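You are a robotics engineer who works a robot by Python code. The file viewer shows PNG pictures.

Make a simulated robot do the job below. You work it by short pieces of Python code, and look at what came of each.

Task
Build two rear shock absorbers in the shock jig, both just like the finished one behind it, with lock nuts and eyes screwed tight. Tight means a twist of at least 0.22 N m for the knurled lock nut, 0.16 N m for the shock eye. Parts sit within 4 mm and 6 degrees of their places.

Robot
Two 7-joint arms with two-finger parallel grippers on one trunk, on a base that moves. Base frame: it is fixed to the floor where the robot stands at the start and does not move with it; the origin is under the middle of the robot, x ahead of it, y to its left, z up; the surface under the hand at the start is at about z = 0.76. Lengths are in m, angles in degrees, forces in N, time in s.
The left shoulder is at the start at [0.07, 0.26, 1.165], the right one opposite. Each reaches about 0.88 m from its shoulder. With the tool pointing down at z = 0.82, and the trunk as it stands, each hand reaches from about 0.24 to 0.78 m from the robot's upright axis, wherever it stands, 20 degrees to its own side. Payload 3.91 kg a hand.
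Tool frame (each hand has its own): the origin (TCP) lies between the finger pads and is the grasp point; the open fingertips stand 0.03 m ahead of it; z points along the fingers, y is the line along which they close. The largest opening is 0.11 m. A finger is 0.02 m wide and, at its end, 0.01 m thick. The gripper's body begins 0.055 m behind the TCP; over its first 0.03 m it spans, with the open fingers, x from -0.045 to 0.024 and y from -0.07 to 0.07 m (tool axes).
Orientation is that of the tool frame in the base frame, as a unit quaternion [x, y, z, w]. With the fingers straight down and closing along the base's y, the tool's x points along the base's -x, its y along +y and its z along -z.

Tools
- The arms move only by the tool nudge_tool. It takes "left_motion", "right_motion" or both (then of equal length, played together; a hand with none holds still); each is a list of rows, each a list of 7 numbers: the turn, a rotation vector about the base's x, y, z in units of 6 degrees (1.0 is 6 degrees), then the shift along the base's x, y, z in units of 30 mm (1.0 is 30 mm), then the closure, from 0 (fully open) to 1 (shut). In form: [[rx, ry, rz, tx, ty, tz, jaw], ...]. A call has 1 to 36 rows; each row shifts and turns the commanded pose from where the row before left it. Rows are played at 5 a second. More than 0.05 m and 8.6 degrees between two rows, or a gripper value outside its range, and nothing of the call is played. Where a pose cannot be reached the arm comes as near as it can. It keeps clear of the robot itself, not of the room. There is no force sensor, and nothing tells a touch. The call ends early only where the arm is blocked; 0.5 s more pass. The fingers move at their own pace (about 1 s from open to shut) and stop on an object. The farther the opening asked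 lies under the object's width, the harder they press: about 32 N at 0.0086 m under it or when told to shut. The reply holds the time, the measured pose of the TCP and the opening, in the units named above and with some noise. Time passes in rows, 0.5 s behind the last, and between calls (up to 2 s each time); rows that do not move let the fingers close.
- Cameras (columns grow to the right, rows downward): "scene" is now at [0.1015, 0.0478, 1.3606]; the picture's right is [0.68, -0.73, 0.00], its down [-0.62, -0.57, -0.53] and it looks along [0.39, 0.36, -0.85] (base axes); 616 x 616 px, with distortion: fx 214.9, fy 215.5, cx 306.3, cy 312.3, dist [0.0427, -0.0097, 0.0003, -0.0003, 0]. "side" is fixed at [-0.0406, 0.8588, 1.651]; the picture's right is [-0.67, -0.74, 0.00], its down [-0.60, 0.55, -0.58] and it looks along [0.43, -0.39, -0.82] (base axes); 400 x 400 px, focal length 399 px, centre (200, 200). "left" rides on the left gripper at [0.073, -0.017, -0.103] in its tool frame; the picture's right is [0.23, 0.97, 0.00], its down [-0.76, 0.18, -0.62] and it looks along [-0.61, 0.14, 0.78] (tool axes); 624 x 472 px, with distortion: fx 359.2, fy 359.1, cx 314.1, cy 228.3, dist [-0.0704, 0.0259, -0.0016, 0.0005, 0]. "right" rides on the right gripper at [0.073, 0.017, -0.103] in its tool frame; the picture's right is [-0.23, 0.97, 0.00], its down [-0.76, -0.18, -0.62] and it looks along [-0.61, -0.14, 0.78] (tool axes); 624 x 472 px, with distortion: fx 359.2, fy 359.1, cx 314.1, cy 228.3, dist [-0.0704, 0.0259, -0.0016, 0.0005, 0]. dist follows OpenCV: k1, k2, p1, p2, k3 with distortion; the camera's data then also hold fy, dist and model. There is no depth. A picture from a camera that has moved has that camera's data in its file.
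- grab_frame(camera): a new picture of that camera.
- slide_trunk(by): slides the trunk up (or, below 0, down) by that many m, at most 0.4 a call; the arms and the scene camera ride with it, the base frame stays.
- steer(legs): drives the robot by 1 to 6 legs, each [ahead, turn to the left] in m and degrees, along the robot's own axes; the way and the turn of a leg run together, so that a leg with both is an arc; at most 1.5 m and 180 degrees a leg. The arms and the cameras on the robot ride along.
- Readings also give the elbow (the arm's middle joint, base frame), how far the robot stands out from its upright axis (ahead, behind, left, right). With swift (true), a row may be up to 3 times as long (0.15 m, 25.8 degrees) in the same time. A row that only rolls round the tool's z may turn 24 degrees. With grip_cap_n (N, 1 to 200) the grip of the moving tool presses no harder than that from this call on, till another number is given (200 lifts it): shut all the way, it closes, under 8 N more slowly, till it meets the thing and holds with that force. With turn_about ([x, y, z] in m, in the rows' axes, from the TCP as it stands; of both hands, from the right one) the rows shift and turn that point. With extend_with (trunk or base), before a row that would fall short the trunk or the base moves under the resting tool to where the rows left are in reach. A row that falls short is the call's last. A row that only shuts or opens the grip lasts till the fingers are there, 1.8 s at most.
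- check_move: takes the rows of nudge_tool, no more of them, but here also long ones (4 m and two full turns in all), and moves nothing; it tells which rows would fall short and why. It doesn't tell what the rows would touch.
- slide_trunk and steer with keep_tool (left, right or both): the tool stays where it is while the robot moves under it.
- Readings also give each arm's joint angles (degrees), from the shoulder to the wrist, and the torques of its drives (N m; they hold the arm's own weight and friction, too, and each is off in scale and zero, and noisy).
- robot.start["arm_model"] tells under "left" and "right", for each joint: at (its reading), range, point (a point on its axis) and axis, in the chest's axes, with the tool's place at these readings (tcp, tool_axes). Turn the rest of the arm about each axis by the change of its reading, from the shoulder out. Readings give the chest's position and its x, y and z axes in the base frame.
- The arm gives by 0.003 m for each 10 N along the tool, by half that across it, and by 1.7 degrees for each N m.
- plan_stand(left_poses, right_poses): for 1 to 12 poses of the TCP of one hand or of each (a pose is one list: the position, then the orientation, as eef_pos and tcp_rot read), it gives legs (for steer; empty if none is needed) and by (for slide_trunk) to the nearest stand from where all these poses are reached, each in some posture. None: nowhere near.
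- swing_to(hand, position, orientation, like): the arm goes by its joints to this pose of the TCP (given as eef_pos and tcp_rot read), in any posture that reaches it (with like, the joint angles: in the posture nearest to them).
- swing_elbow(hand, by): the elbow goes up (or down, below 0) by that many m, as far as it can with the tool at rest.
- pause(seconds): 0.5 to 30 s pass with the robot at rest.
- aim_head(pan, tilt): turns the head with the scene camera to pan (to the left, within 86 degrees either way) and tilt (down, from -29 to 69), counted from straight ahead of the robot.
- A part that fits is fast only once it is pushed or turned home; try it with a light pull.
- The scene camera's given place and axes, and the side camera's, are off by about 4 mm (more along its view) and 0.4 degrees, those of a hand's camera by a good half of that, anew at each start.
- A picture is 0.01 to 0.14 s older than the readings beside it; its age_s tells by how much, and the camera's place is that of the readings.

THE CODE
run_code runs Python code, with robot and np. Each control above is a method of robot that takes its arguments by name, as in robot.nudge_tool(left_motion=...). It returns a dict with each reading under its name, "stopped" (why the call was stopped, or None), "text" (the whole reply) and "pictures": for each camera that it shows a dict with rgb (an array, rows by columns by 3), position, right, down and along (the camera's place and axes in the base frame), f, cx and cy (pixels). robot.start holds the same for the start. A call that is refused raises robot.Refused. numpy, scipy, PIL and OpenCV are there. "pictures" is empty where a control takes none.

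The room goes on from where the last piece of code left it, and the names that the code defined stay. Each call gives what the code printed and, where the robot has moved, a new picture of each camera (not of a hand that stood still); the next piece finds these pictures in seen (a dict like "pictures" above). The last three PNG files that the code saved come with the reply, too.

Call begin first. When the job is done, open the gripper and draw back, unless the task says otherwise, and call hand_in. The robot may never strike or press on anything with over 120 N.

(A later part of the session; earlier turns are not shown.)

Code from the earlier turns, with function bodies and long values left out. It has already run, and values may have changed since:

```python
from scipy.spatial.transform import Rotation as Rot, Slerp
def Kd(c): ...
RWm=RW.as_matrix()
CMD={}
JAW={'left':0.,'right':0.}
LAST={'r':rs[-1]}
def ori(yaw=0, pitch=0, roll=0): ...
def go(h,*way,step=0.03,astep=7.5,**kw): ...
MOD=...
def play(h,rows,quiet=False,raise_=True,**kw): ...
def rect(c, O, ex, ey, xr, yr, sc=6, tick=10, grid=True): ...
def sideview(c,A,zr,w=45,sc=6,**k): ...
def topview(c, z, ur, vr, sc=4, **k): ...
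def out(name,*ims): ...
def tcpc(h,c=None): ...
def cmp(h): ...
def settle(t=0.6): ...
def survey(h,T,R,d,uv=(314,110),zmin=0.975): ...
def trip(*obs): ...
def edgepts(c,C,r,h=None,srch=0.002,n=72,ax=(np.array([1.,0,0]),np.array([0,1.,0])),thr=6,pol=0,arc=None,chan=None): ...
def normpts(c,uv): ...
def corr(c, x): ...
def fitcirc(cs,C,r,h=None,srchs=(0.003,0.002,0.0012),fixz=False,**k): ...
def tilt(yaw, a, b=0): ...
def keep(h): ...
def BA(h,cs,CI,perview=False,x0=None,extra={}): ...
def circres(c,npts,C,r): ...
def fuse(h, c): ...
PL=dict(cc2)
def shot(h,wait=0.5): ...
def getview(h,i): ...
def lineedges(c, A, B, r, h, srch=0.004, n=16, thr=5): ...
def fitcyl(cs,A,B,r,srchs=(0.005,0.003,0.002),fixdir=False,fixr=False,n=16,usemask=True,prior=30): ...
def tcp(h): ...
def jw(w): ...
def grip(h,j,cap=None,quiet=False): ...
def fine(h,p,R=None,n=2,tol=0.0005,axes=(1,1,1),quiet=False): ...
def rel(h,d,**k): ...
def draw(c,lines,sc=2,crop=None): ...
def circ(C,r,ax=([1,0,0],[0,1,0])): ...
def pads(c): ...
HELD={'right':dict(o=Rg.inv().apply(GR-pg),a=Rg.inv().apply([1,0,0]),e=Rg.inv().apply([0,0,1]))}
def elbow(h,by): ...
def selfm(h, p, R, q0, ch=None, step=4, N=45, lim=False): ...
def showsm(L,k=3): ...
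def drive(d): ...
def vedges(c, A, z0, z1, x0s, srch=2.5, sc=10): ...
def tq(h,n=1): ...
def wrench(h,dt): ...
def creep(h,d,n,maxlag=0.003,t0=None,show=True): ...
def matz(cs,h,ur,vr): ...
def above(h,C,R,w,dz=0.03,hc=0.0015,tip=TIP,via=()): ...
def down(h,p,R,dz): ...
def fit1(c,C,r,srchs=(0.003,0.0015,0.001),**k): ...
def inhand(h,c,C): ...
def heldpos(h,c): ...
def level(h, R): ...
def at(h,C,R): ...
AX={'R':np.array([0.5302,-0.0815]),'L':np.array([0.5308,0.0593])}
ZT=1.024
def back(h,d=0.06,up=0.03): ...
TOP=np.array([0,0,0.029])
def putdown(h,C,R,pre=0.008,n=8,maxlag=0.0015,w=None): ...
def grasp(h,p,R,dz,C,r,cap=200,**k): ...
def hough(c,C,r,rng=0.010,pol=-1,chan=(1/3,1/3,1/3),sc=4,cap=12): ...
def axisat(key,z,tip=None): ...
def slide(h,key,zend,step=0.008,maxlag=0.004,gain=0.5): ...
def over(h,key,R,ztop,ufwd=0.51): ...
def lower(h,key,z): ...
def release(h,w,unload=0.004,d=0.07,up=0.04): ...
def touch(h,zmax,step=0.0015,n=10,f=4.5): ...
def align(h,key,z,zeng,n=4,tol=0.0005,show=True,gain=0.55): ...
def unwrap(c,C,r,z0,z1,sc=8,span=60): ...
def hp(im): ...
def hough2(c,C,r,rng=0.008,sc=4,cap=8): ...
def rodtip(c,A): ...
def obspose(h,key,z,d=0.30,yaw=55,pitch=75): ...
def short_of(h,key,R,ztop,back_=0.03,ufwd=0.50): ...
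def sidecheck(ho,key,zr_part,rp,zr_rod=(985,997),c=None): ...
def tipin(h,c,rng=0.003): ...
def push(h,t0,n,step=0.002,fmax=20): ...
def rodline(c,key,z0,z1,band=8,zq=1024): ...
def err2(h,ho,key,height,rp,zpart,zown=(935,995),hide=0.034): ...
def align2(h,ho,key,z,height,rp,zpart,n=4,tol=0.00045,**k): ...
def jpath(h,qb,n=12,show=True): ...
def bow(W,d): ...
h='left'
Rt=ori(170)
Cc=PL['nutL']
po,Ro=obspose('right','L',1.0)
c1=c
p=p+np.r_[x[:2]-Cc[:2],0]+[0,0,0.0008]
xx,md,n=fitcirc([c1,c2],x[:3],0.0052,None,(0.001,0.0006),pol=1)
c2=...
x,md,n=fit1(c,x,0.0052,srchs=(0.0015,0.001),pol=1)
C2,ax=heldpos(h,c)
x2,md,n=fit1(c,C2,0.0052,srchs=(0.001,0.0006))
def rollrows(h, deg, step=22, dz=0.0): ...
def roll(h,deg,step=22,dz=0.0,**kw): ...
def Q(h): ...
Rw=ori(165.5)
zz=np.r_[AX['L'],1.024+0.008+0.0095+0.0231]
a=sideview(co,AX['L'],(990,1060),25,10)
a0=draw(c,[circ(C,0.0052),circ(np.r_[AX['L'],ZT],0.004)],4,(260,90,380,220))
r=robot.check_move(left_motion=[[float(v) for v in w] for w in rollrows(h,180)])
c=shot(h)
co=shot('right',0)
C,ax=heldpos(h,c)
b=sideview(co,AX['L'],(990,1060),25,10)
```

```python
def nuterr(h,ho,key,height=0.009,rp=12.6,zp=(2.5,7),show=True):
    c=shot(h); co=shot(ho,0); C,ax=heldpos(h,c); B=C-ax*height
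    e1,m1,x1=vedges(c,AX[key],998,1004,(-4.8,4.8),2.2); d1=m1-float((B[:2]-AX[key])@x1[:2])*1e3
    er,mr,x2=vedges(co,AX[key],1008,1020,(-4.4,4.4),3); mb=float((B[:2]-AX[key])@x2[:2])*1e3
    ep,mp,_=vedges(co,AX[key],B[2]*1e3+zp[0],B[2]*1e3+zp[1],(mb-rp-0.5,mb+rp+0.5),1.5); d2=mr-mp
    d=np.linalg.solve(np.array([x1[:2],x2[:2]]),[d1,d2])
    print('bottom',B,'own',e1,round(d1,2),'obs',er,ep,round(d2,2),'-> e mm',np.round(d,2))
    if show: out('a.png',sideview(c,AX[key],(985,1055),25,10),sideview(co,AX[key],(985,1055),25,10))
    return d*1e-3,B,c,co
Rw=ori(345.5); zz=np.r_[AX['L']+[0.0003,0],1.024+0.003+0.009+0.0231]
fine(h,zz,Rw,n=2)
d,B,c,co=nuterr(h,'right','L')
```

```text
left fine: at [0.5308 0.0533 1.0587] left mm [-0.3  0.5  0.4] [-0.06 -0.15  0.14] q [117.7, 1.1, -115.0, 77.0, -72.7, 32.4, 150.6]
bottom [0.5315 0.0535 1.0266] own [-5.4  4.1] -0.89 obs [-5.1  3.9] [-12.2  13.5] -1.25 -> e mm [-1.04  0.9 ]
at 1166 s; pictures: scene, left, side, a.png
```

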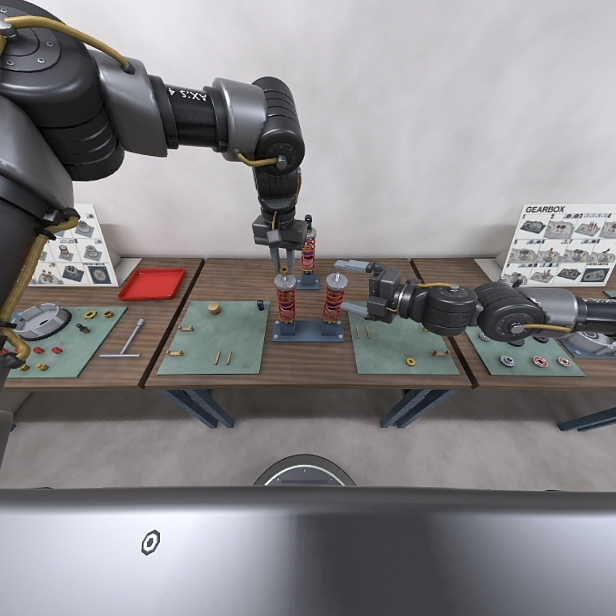

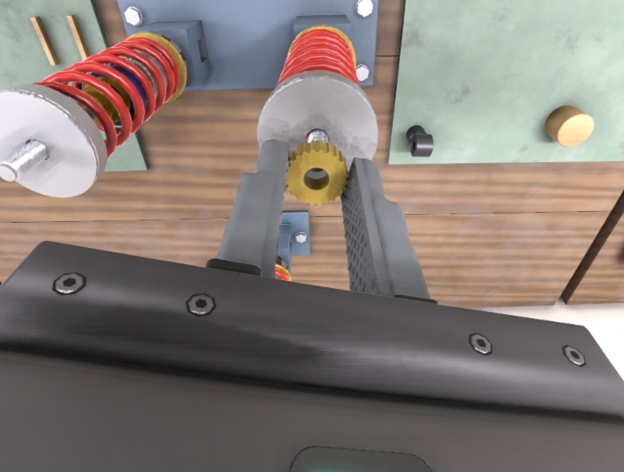

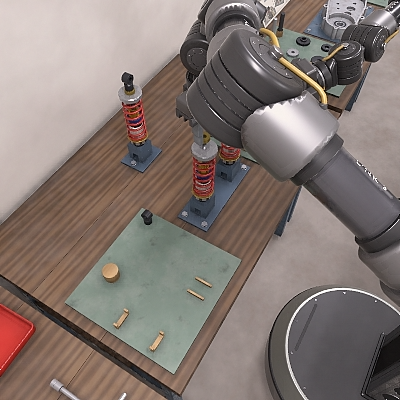

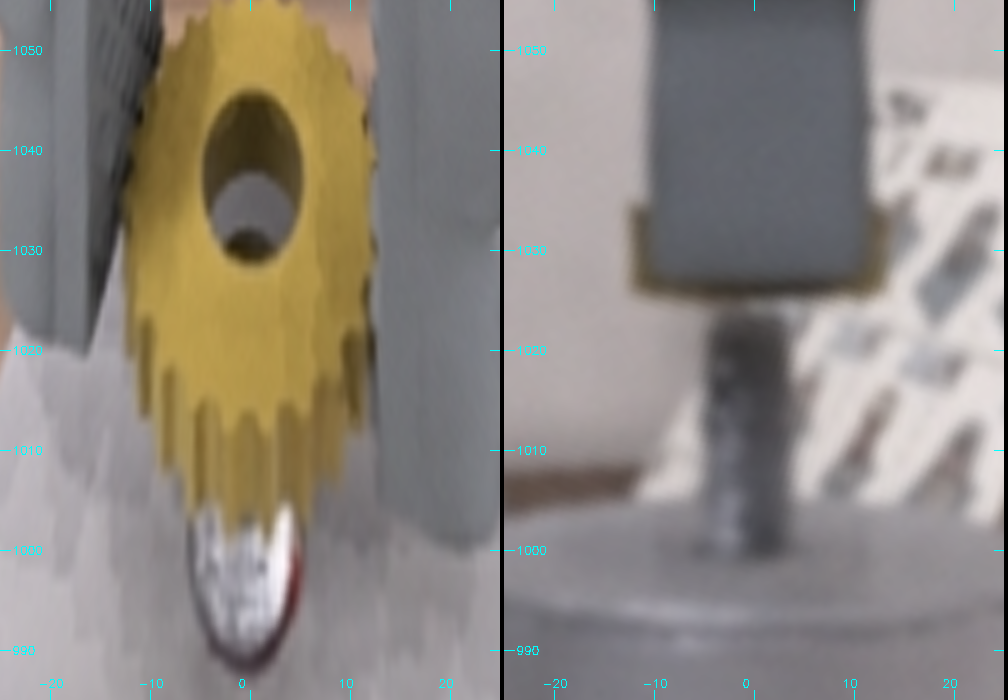

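```python
go(h,(CMD[h][0]+np.r_[d*0.7,0]+[0,-0.0006,0],Rot.from_euler('x',1.2,degrees=True)*CMD[h][1]),quiet=True)
for i in range(3):
    d,B,c,co=nuterr(h,'right','L')
    if np.abs(d).max()<0.00045: break
    rel(h,np.r_[d*0.6,-0.0002],quiet=True)
t0=tq(h,3); z0=tcp(h)[0][2]; print(CMD[h][0][2]-z0)
push(h,t0,6,step=0.001,fmax=3.5)
d,B,c,co=nuterr(h,'right','L')
```

```text
bottom [0.5303 0.0539 1.0257] own [-5.1  3.9] -0.52 obs [-5.1  3.9] [-14.08  11.92] 0.48 -> e mm [0.65 0.53]
bottom [0.5312 0.0553 1.0257] own [-6.   3.1] 0.02 obs [-5.   3.9] [-13.4  12.5] -0.1 -> e mm [-0.11 -0.02]
0.0016537132923442055
part [0.5308 0.0543 1.0341] lag 1.2 F [-1.6  1.3 -0.2] 0.025
part [0.5311 0.0543 1.0344] lag -0.0 F [-1.4  1.3 -0.4] 0.025
part [0.5311 0.0548 1.032 ] lag 1.3 F [-0.1  0.8  0.7] 0.025
part [0.531  0.0548 1.032 ] lag 0.3 F [ 2.9 -1.1  0.4] 0.025
part [0.531  0.0548 1.032 ] lag -0.7 F [ 0.8 -0.7 -0. ] 0.025
part [0.531  0.0548 1.0298] lag 0.5 F [ 2.8 -2.3  1.3] 0.025
bottom [0.5309 0.055  1.0208] own [-3.6  3.5] 1.12 obs [-4.8  3.7] [-13.17  12.43] -0.18 -> e mm [-0.5  -1.12]
at 1173 s; pictures: scene, left, side, a.png
```

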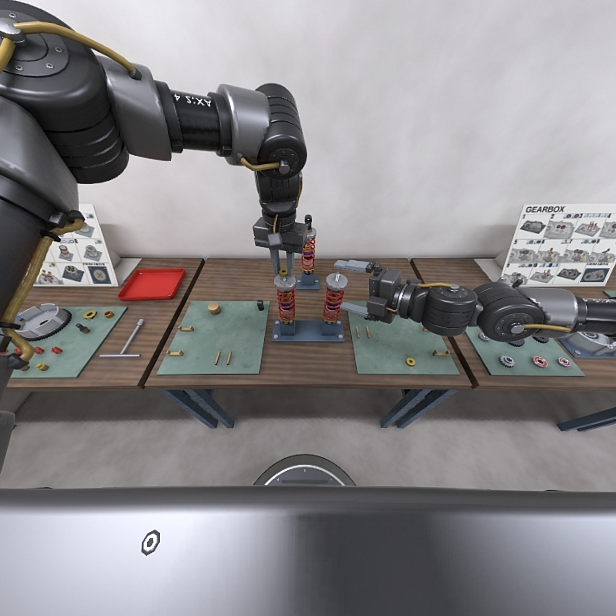

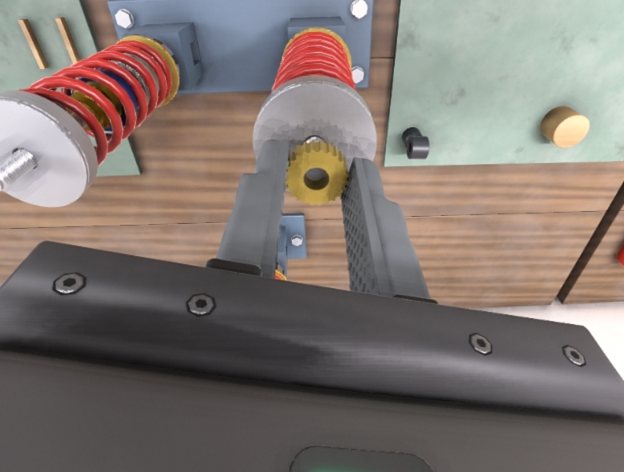

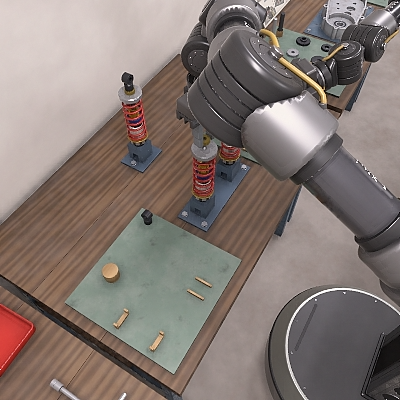

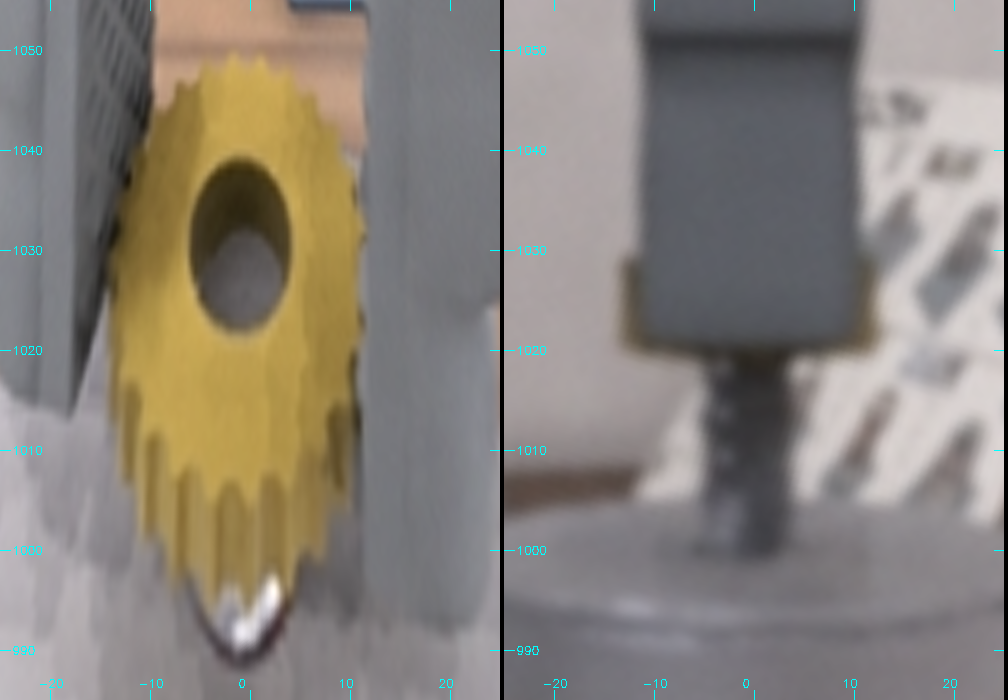

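```python
push(h,t0,16,step=0.001,fmax=3.5)
d,B,c,co=nuterr(h,'right','L')
```

```text
part [0.5309 0.0549 1.0298] lag -0.5 F [ 0.5 -1.1  0.4] 0.025
part [0.5319 0.0555 1.0283] lag 0.1 F [ 2.3 -1.7  1.2] 0.025
part [0.5316 0.0554 1.028 ] lag -0.6 F [-3.8  1.3  0.4] 0.025
part [0.5322 0.0546 1.027 ] lag -0.6 F [ 1.1 -0.3  1.2] 0.025
part [0.5322 0.0544 1.027 ] lag -1.6 F [-1.6  1.2  1.3] 0.025
part [0.5325 0.0546 1.024 ] lag 0.4 F [ 1.7 -1.3  0.9] 0.025
part [0.5326 0.0539 1.0227] lag 0.6 F [0.4 0.2 0. ] 0.025
part [0.531  0.0536 1.0225] lag -0.2 F [ 3.  -2.2  1.8] 0.025
part [0.5309 0.0532 1.0214] lag -0.1 F [1.2 0.6 0.5] 0.025
part [0.5318 0.0537 1.0198] lag 0.5 F [ 0.8  0.3 -0.1] 0.025
part [0.5316 0.055  1.019 ] lag 0.4 F [2.  0.3 0.9] 0.025
part [0.532  0.0545 1.0182] lag 0.1 F [ 3.3 -1.3  0.7] 0.025
part [0.5318 0.0545 1.0166] lag 0.8 F [0.4 0.1 0.2] 0.025
part [0.5318 0.0545 1.0166] lag -0.2 F [1.3 0.8 0.4] 0.025
part [0.5314 0.0542 1.0164] lag -1.1 F [ 5.  -2.6  1.5] 0.025
part [0.5323 0.0544 1.0155] lag -1.2 F [-0.1  1.   0.1] 0.025
bottom [0.5322 0.0544 1.0065] own [-5.8  5.3] 0.29 obs [-5.4  6.4] [-12.12  13.78] -0.33 -> e mm [-0.43 -0.3 ]
at 1181 s; pictures: scene, left, side, a.png
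```

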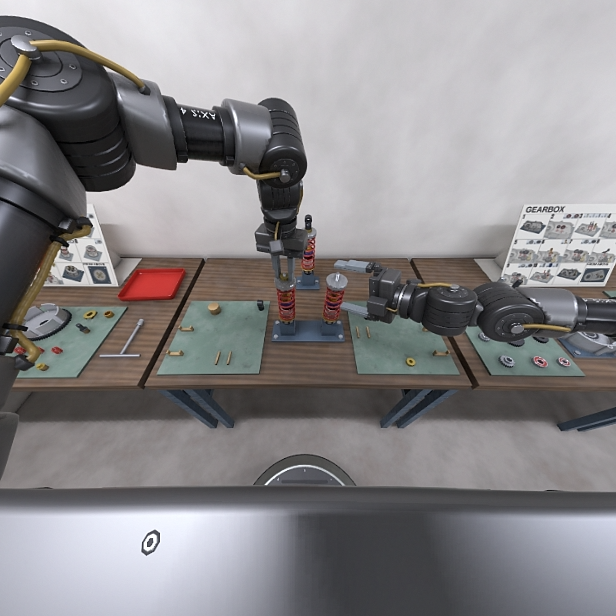

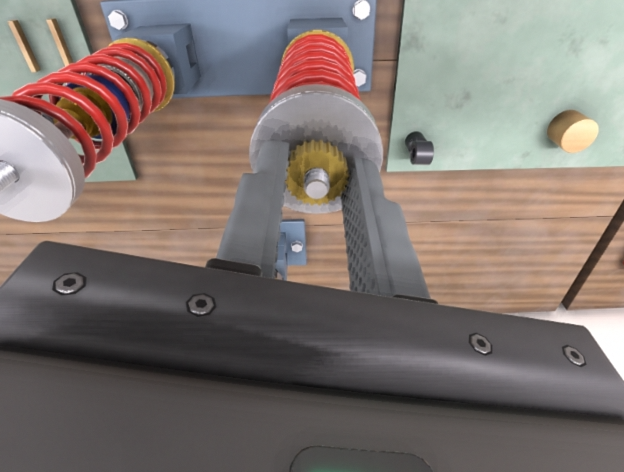

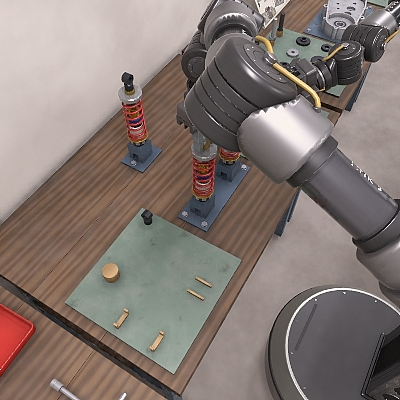

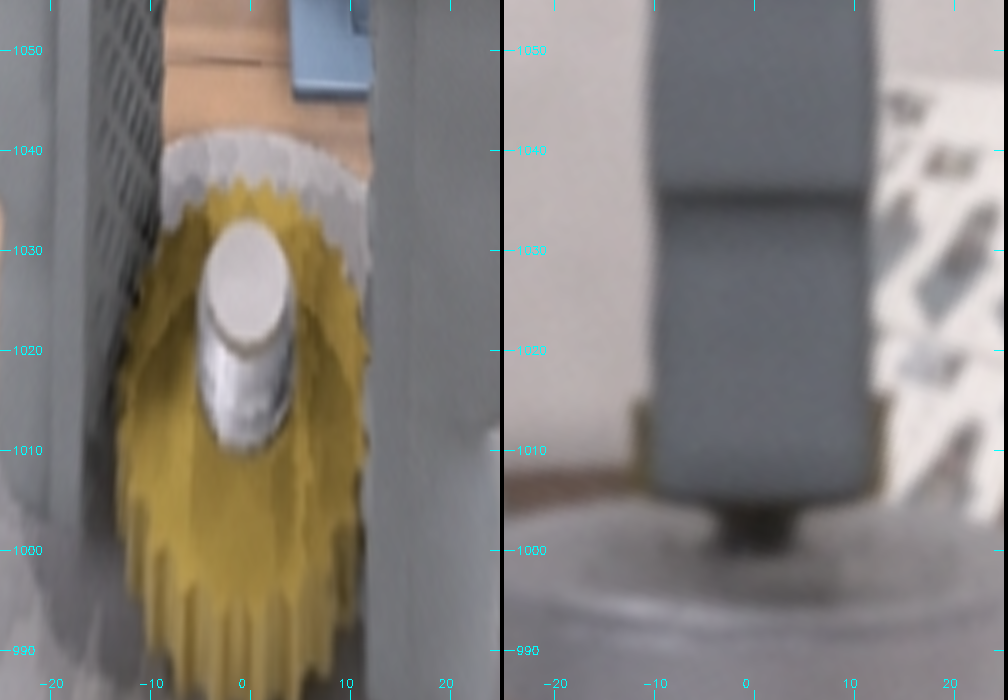

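```python
push(h,t0,9,step=0.001,fmax=4.0)
c=shot(h); co=shot('right',0); print(heldpos(h,c)[0],Q(h),tq(h,3)-t0)
out('a.png',sideview(c,AX['L'],(985,1055),25,10),sideview(co,AX['L'],(985,1055),35,10))
```

```text
part [0.5314 0.0548 1.0143] lag -0.9 F [-0.9  1.4  3.3] 0.025
part [0.5313 0.0548 1.0143] lag -1.9 F [ 1.5 -0.6  3.7] 0.025
part [0.5313 0.0549 1.0142] lag -2.9 F [ 2.3 -2.2  6.5] 0.025
[0.5312 0.0549 1.0143] [ 115.6    0.7 -115.3   77.4  -72.6   30.1  151.2] [-2.54   -0.6867 -0.44    1.0967  0.2633  0.0967  0.0267]
at 1184 s; pictures: scene, side, a.png
```

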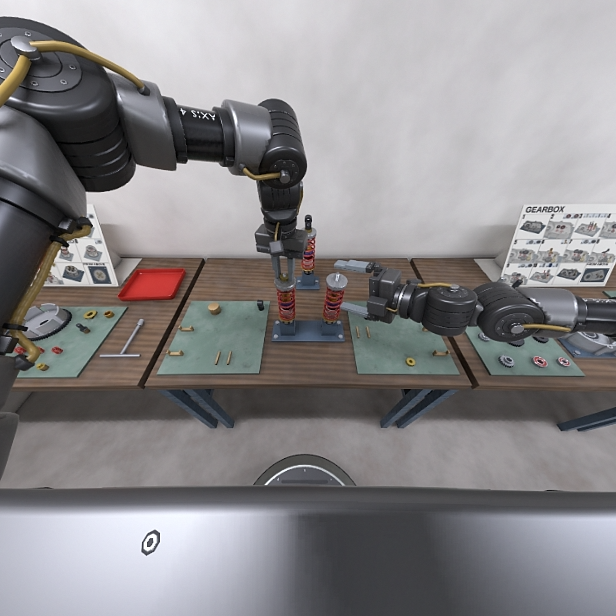

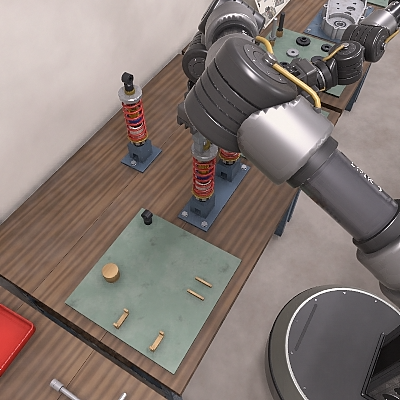

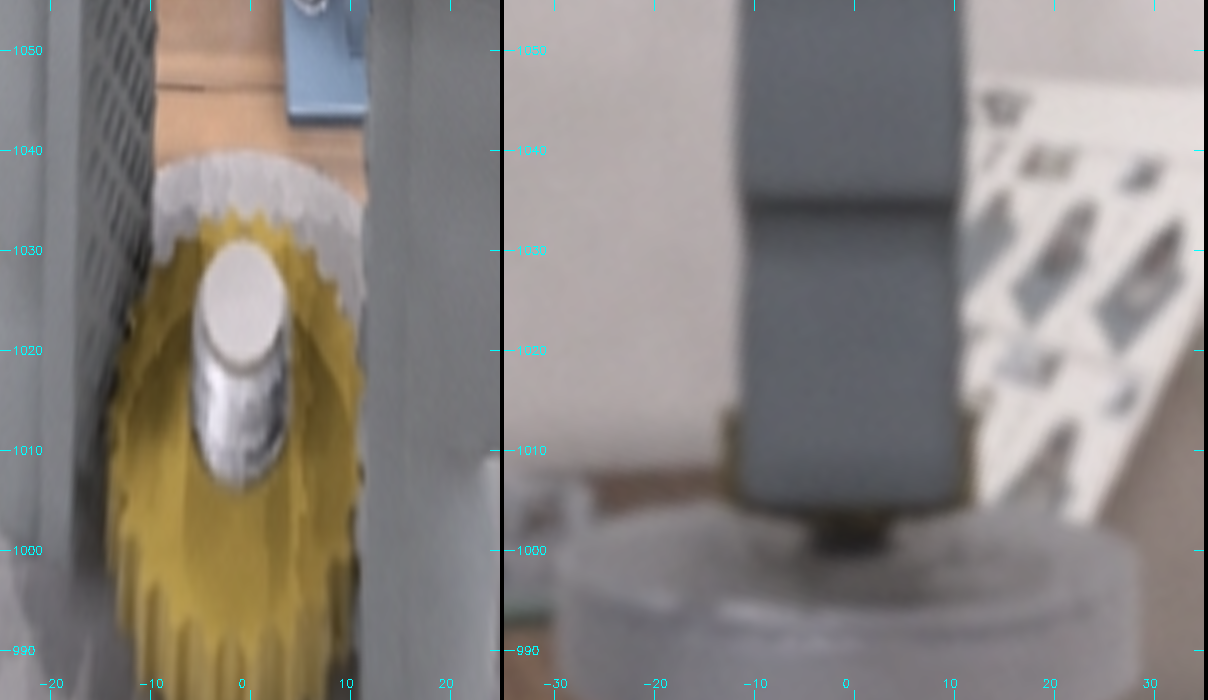

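```python
def st(h,t0,tag=''):
    p,R=tcp(h); r=LAST['r']; T=np.array(r[h+'_joint torques']); F=wrench(h,T-t0); er=(CMD[h][1]*R.inv()).as_rotvec(degrees=True)
    print(tag,'p',p,'lag',np.round((CMD[h][0]-p)*1e3,1),'er',np.round(er,2),'q7',Q(h)[6],'T7 %.3f'%(T[6]-t0[6]),'F',np.round(F[:3],1),'w',r[h+'_grip_width']); return T[6]-t0[6],F,p,er
rel(h,[0,0,0.0007],quiet=True); st(h,t0)
for i in range(7):
    roll(h,-44,step=15,dz=-0.00015); T7,F,p,er=st(h,t0,i)
    if abs(T7)>0.3: break
c=shot(h); co=shot('right',0)
out('a.png',sideview(c,AX['L'],(985,1055),25,10),sideview(co,AX['L'],(985,1055),35,10))
```

```text
p [0.5304 0.0544 1.0373] lag [-1.2  0.4 -2.2] er [ 0.02 -0.24  0.38] q7 151.2 T7 0.063 F [ 4.5 -2.5  6. ] w 0.025
0 p [0.5309 0.0548 1.0374] lag [-1.7 -0.  -2.5] er [-0.01 -0.05 -0.15] q7 111.9 T7 0.013 F [-0.  -0.8  8.2] w 0.025
1 p [0.5312 0.0549 1.0364] lag [-2.  -0.2 -1.6] er [-0.21 -0.02  0.15] q7 71.7 T7 -0.127 F [-1.  -2.5  4.7] w 0.0249
2 p [0.531  0.0533 1.0369] lag [-1.8  1.5 -2.3] er [-0.3   0.39  0.29] q7 29.2 T7 -0.117 F [-5.6  0.5  6.7] w 0.0249
3 p [0.5312 0.0539 1.0367] lag [-2.   0.8 -2.2] er [0.01 0.19 0.42] q7 -15.6 T7 -0.127 F [-2.4 -2.4  4.6] w 0.0249
4 p [0.5306 0.0549 1.0371] lag [-1.4 -0.2 -2.8] er [0.51 0.17 0.58] q7 -59.8 T7 -0.067 F [-6.9  0.8  4.3] w 0.0249
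5 p [0.5306 0.0537 1.0363] lag [-1.4  1.1 -2.1] er [0.27 0.1  0.4 ] q7 -103.4 T7 -0.087 F [-6.3 -0.8  5.2] w 0.0247
6 p [0.5305 0.0537 1.0361] lag [-1.3  1.  -2. ] er [ 0.34 -0.36  0.49] q7 -146.1 T7 -0.057 F [-4.5 -1.2  6.4] w 0.0247
at 1191 s; pictures: scene, left, side, a.png
```

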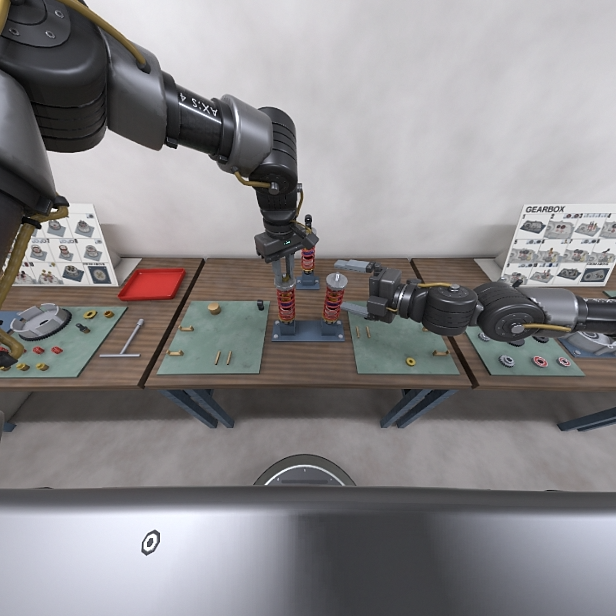

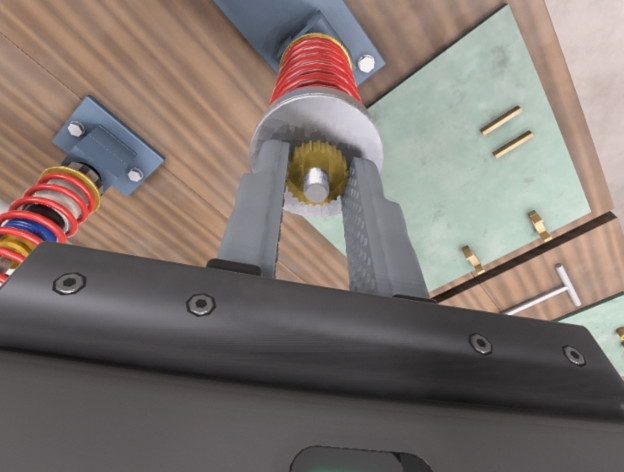

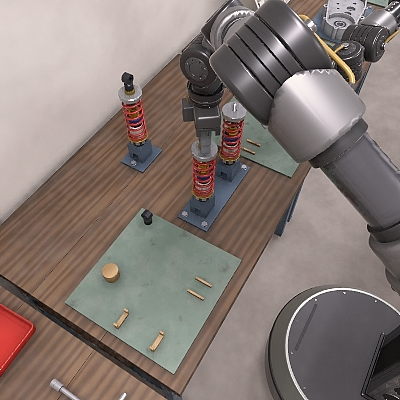

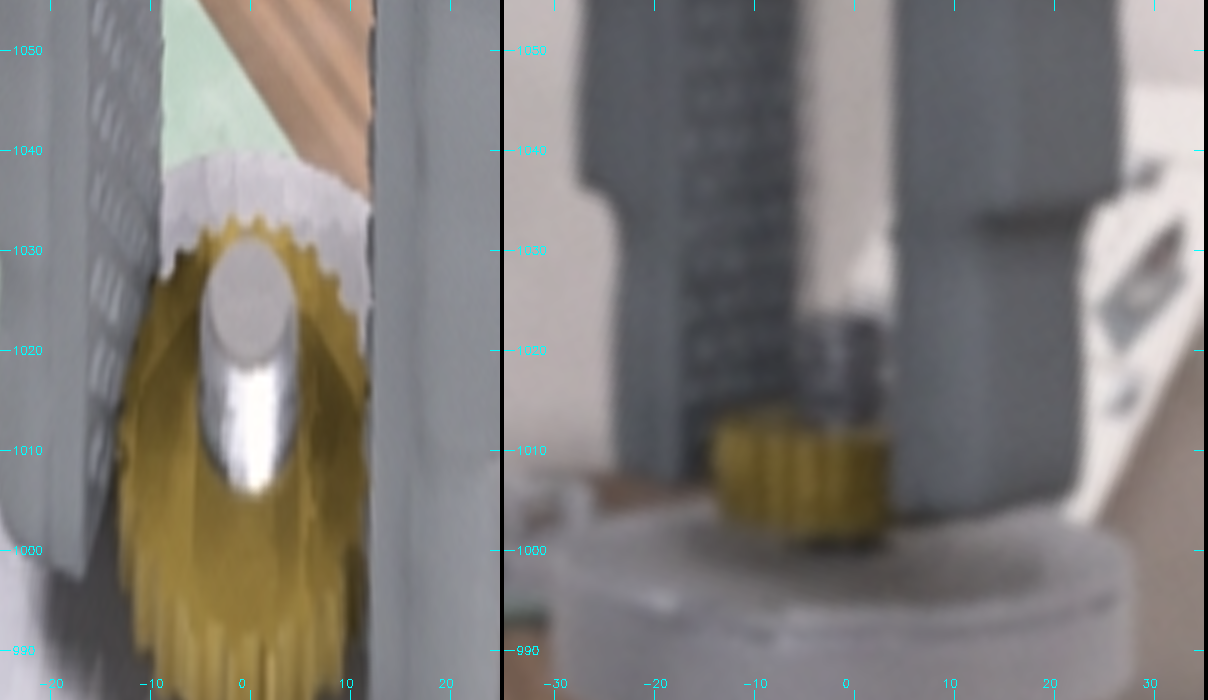

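```python
print(Q(h))
rel(h,[0,0,0.0018],quiet=True); grip(h,jw(0.038)); st(h,t0,'open')
roll(h,300); st(h,t0,'back'); print(Q(h))
c=shot(h); co=shot('right',0); p,R=c['tcp']
xt=fit1(c,np.r_[p[:2],ZT],0.004,srchs=(0.0015,0.0007,0.0005),pol=0); print(xt, inhand(h,c,xt[0]))
out('a.png',draw(c,[circ(xt[0],xt[0][3]),circ(np.r_[xt[0][:2],1.013],0.0127)]+pads(c),6,(260,120,380,240)),sideview(co,AX['L'],(985,1055),35,10))
```

```text
[ 123.9   -2.9 -132.1   82.7  -51.    38.8 -146.2]
left width 0.0384
open p [0.53   0.0538 1.0371] lag [-0.8  1.  -1.3] er [ 0.24 -0.5   0.33] q7 -145.9 T7 0.003 F [-5.  -1.5  2.1] w 0.0384
back p [0.5299 0.0556 1.0368] lag [-0.7 -0.8 -1. ] er [-0.1  -0.37  0.04] q7 144.2 T7 -0.037 F [ 3.  -1.2  1.1] w 0.0384
[ 116.1    0.8 -116.2   78.   -71.5   30.6  144.2]
(array([0.5315, 0.0543, 1.024 , 0.0043]), 0.32, 72) {'o': array([-0.0017, -0.0006,  0.0128]), 'a': array([ 0.0096,  0.0172, -0.9998])}
at 1197 s; pictures: scene, left, side, a.png
```

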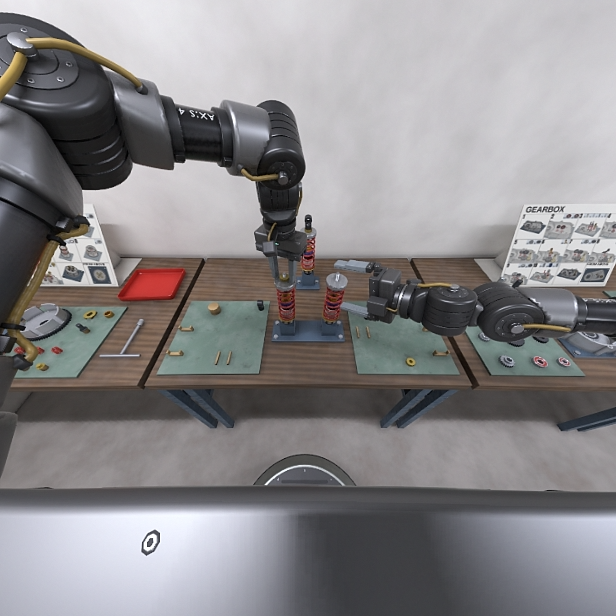

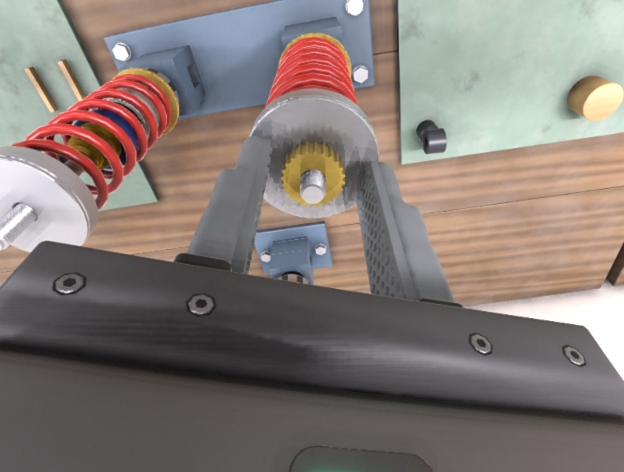

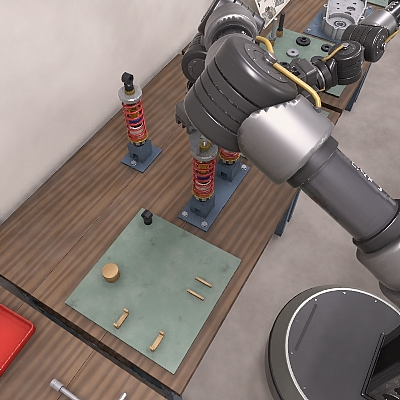

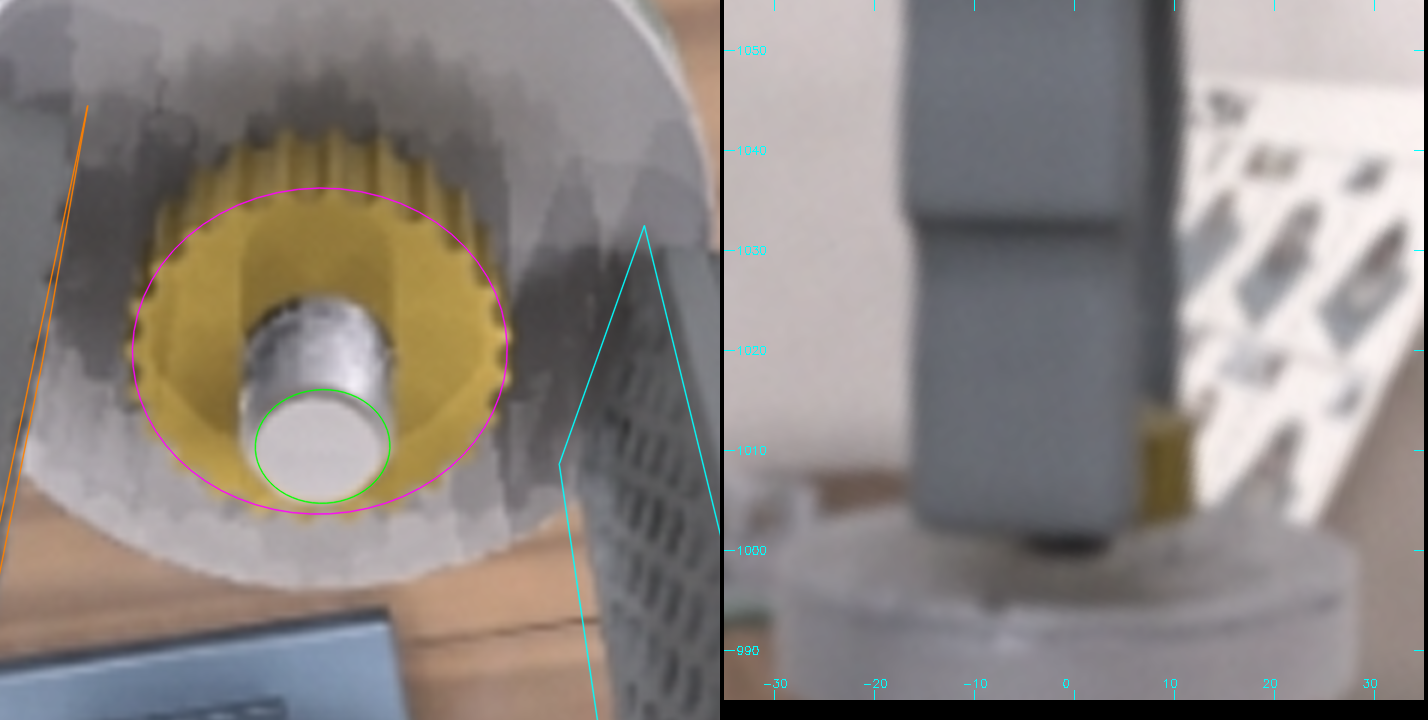

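```python
BASE={'left':np.array([-0.0005,0.0003]),'right':np.array([0.0,0.0])}
def centre(h,n=3,tol=0.0005,show=False):
    for i in range(n+1):
        c=shot(h); p,R=c['tcp']; P0=p+R.apply([BASE[h][0],BASE[h][1],p[2]-ZT])
        xt,md,m=fit1(c,np.r_[P0[:2],ZT],0.004,srchs=(0.0018,0.0008,0.0005),pol=0); e=inhand(h,c,xt)['o'][:2]-BASE[h]
        print(' centre',np.round(e*1e3,2),round(xt[3]*1e3,2),md,m,'z',round(p[2],4))
        if np.abs(e).max()<tol or i==n or np.abs(e).max()>0.003 or abs(xt[3]-0.0041)>0.0005: break
        rel(h,R.apply([e[0]*0.6,e[1]*0.6,0])*[1,1,0],quiet=True)
    return c,xt
def stroke(h,t0,step=22,qend=-150,tmax=0.16,dzturn=-0.0015):
    L=[]
    while Q(h)[6]-step>qend-8:
        roll(h,-step,step=11,dz=dzturn*step/360); T7=LAST['r'][h+'_joint torques'][6]-t0[6]; L.append(round(T7,2))
        if -T7>tmax:
            T7=tq(h,3)[6]-t0[6]; L.append(('re',round(T7,3)))
            if -T7>tmax: print('T7',L); st(h,t0,'torque!'); return True
    print('T7',L); st(h,t0,'end'); return False
roll(h,15); roll(h,-5); c,xt=centre(h)
t0=tq(h,4); print('baseline',t0); st(h,t0)
grip(h,1.0,cap=25); st(h,t0,'gripped')
hit=stroke(h,t0)
co=shot('right'); out('a.png',sideview(co,AX['L'],(985,1035),35,12))
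```

```text
centre [-1.03 -0.8 ] 4.26 0.34 71 z 1.0373
 centre [ 0.7  -0.65] 4.0 0.17 73 z 1.0363
 centre [-0.55 -0.23] 4.04 0.15 73 z 1.0369
 centre [ 0.39 -0.32] 3.98 0.15 73 z 1.0366
baseline [24.2475  2.0625  6.6925 -3.6925 -0.14    0.0725 -0.0375]
 p [0.5298 0.054  1.0366] lag [-0.3 -0.3 -0.7] er [-0.04 -0.36  0.08] q7 152.9 T7 -0.003 F [-0.5 -0.1  0.1] w 0.0384
left width 0.025
gripped p [0.5302 0.0538 1.0364] lag [-0.7 -0.1 -0.5] er [-0.08 -0.41  0.08] q7 152.7 T7 0.017 F [0.5 0.1 1.5] w 0.025
T7 [np.float64(-0.07), np.float64(0.01), np.float64(-0.06), np.float64(-0.04), np.float64(-0.0), np.float64(-0.05), np.float64(-0.0), np.float64(0.04), np.float64(0.04), np.float64(-0.05), np.float64(-0.05), np.float64(-0.1), np.float64(-0.0), np.float64(-0.05)]
end p [0.532  0.0536 1.0363] lag [-2.4  0.1 -1.7] er [ 0.13 -0.29  0.36] q7 -142.6 T7 -0.052 F [-12.2   1.7  -4. ] w 0.025
at 1218 s; pictures: scene, left, side, a.png
```

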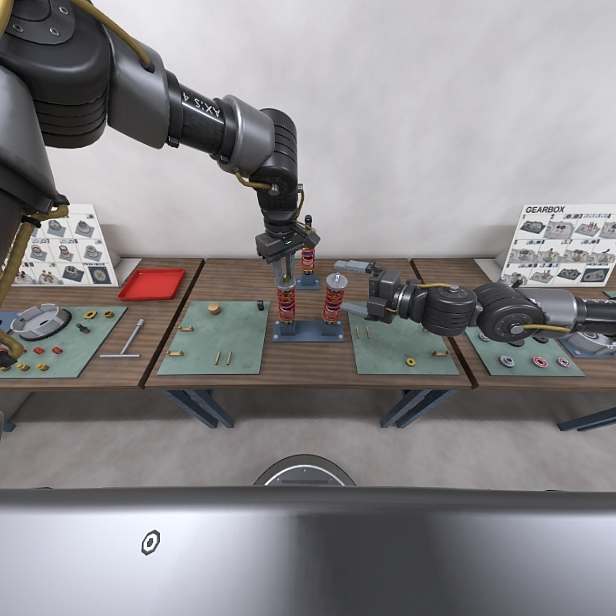

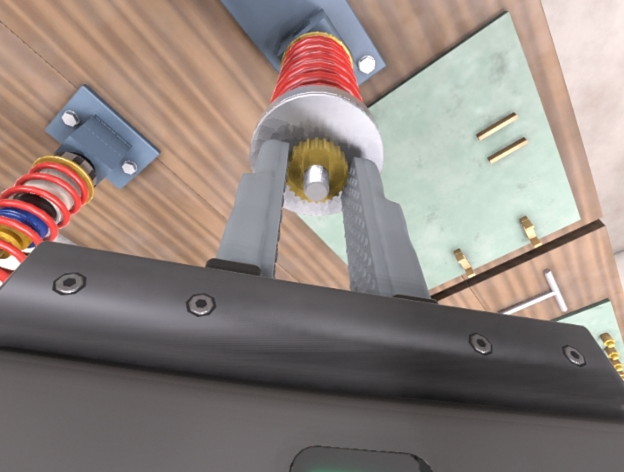

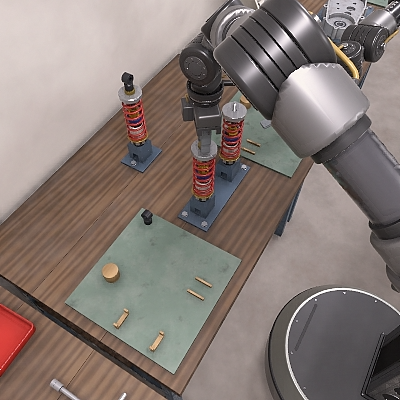

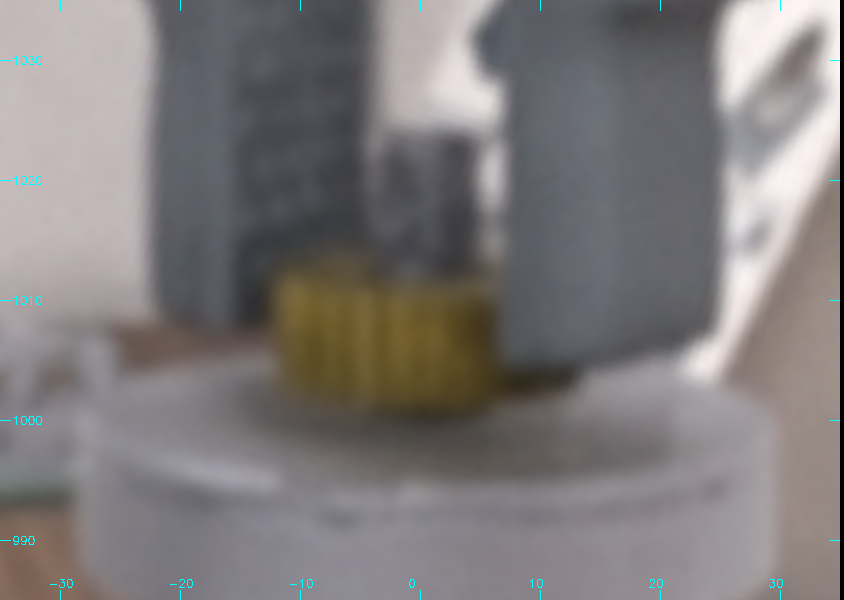

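```python
def regrip(h,ho,key,ztcp,cap=25,w=0.038,q7=153):
    grip(h,jw(w),quiet=True); co=shot(ho); im=sideview(co,AX[key],(985,1030),32,9)
    roll(h,(q7+5-Q(h)[6])*1.03); roll(h,-5)
    for i in range(2):
        dz=ztcp-tcp(h)[0][2]
        if abs(dz)>0.0005: rel(h,[0,0,0.8*dz],quiet=True)
    c,xt=centre(h,n=2); t0=tq(h,4); grip(h,1.0,cap=cap,quiet=True); st(h,t0,'gripped')
    return t0,im,c
def stroke(h,t0,step=22,qend=-150,tmax=0.16,dzturn=-0.0015):
    L=[]
    while Q(h)[6]-step>qend-8:
        roll(h,-step,step=11,dz=dzturn*step/360); T7=float(LAST['r'][h+'_joint torques'][6]-t0[6]); L.append(round(T7,2))
        if -T7>tmax:
            T7=float(tq(h,3)[6]-t0[6]); L.append(('re',round(T7,3)))
            if -T7>tmax: print('T7',L); st(h,t0,'torque!'); return True
    print('T7',L); st(h,t0,'end'); return False
t0,im1,c=regrip(h,'right','L',1.0352)
hit=stroke(h,t0,step=15)
co=shot('right'); out('a.png',im1,sideview(co,AX['L'],(985,1030),32,9))
```

```text
centre [ 1.29 -0.52] 4.03 0.2 73 z 1.0362
 centre [ 0.31 -0.08] 4.03 0.17 73 z 1.0364
gripped p [0.5314 0.0531 1.0353] lag [-2.7  0.4 -3.2] er [ 0.15 -0.43  0.4 ] q7 150.4 T7 0.045 F [-0.1  0.7 -1.9] w 0.0247
T7 [-0.09, 0.06, -0.05, -0.06, -0.1, -0.1, -0.03, -0.02, -0.03, -0.1, 0.04, 0.01, -0.03, -0.03, -0.03, -0.05, -0.09, -0.08, -0.09, -0.05, -0.03]
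end p [0.5303 0.0531 1.0353] lag [-1.7  0.5 -4.5] er [-0.09 -0.    0.16] q7 -152.0 T7 -0.035 F [-5.9  0.5 -1.2] w 0.0247
at 1247 s; pictures: scene, left, side, a.png
```

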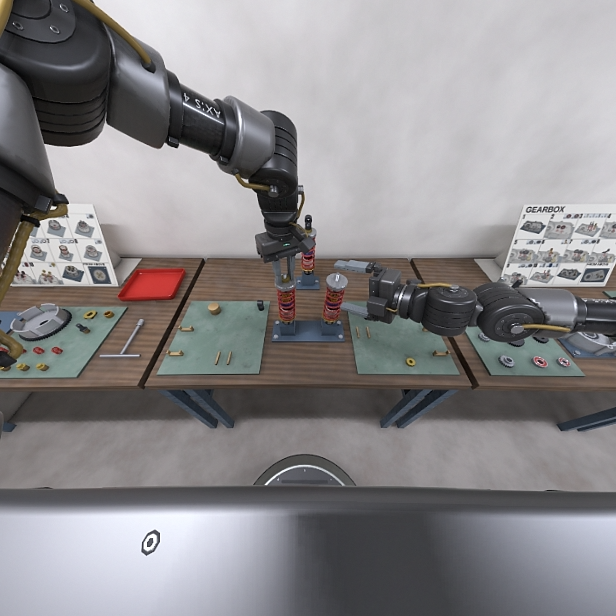

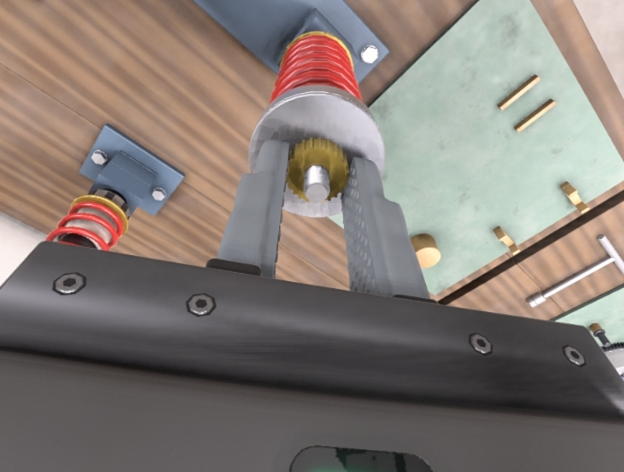

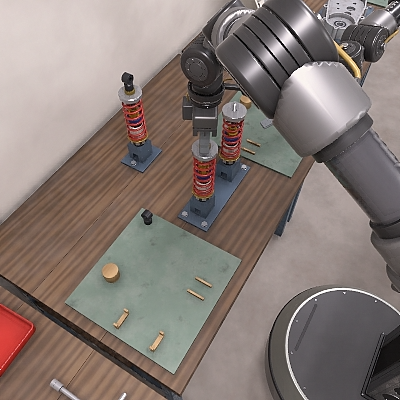

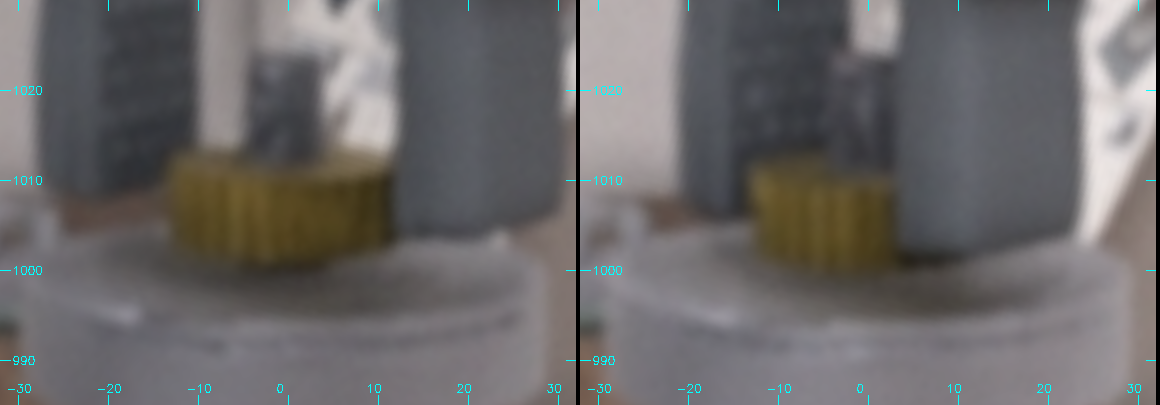

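```python
rel(h,[0.0007,0,0.0015],quiet=True)
t0,im1,c=regrip(h,'right','L',1.0342)
hit=stroke(h,t0,step=12)
co=shot('right'); out('a.png',im1,sideview(co,AX['L'],(985,1030),32,9))
```

```text
centre [-0.28 -0.74] 4.03 0.13 73 z 1.0354
 centre [ 0.01 -0.67] 4.04 0.16 73 z 1.0352
 centre [ 0.23 -0.53] 4.12 0.21 73 z 1.0352
gripped p [0.5312 0.0525 1.0352] lag [-1.9  0.3 -4.6] er [ 0.18 -0.25  0.22] q7 149.3 T7 0.028 F [-0.6  1.5  0.1] w 0.0245
T7 [-0.11, -0.1, -0.07, -0.06, -0.03, -0.07, -0.05, 0.1, -0.07, 0.02, -0.0, -0.1, -0.06, -0.01, -0.04, -0.04, -0.07, 0.03, -0.09, 0.03, -0.1, -0.12, -0.0, -0.06, -0.05, -0.19, ('re', -0.086)]
end p [0.5317 0.0517 1.0344] lag [-2.4  1.  -5.1] er [-0.17 -0.12  0.44] q7 -149.9 T7 -0.012 F [-9.7  3.4  0.1] w 0.0247
at 1281 s; pictures: scene, side, a.png
```

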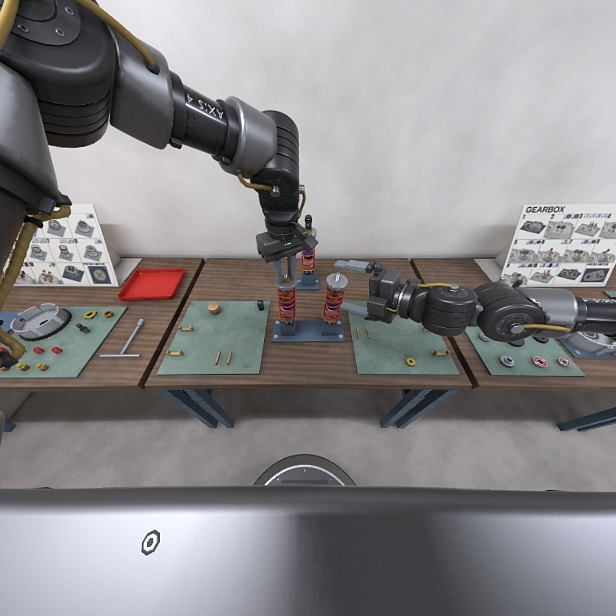

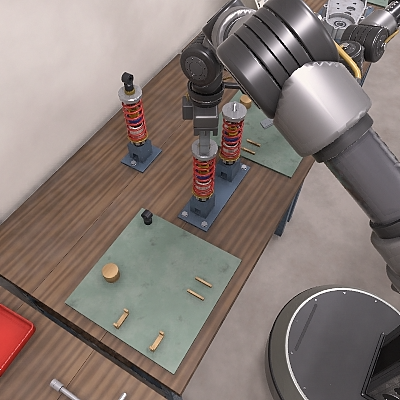

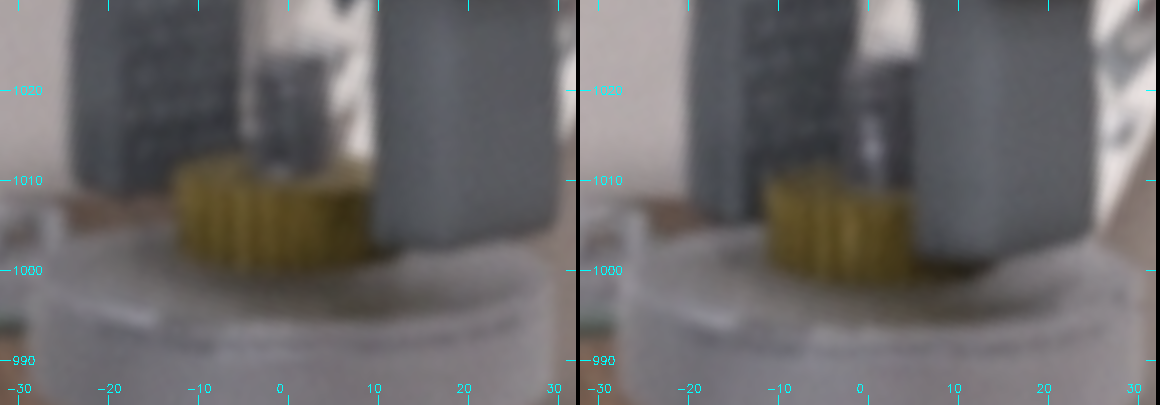

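```python
t0,im1,c=regrip(h,'right','L',1.0340,cap=200)
hit=stroke(h,t0,step=8,dzturn=-0.001)
co=shot('right'); out('a.png',im1,sideview(co,AX['L'],(985,1030),32,9))
```

```text
centre [-0.22 -0.39] 4.08 0.17 73 z 1.0326
gripped p [0.53   0.0534 1.0327] lag [-0.7 -0.7 -5.2] er [-0.09 -0.27  0.27] q7 149.8 T7 -0.002 F [ 2.9 -1.5  1.3] w 0.0249
T7 [-0.1, -0.1, -0.05, -0.03, -0.08, -0.03, -0.05, -0.02, -0.14, -0.11, -0.16, ('re', -0.062), -0.05, -0.07, -0.04, -0.16, ('re', -0.146), -0.03, -0.0, -0.19, ('re', -0.112), -0.05, -0.17, ('re', -0.112), -0.16, ('re', -0.089), -0.08, -0.26, ('re', -0.169)]
torque! p [0.5315 0.0525 1.0329] lag [-2.2  0.3 -6. ] er [0.04 0.36 0.46] q7 -25.2 T7 -0.082 F [-4.1  0.   0.2] w 0.0243
at 1310 s; pictures: scene, left, side, a.png
```

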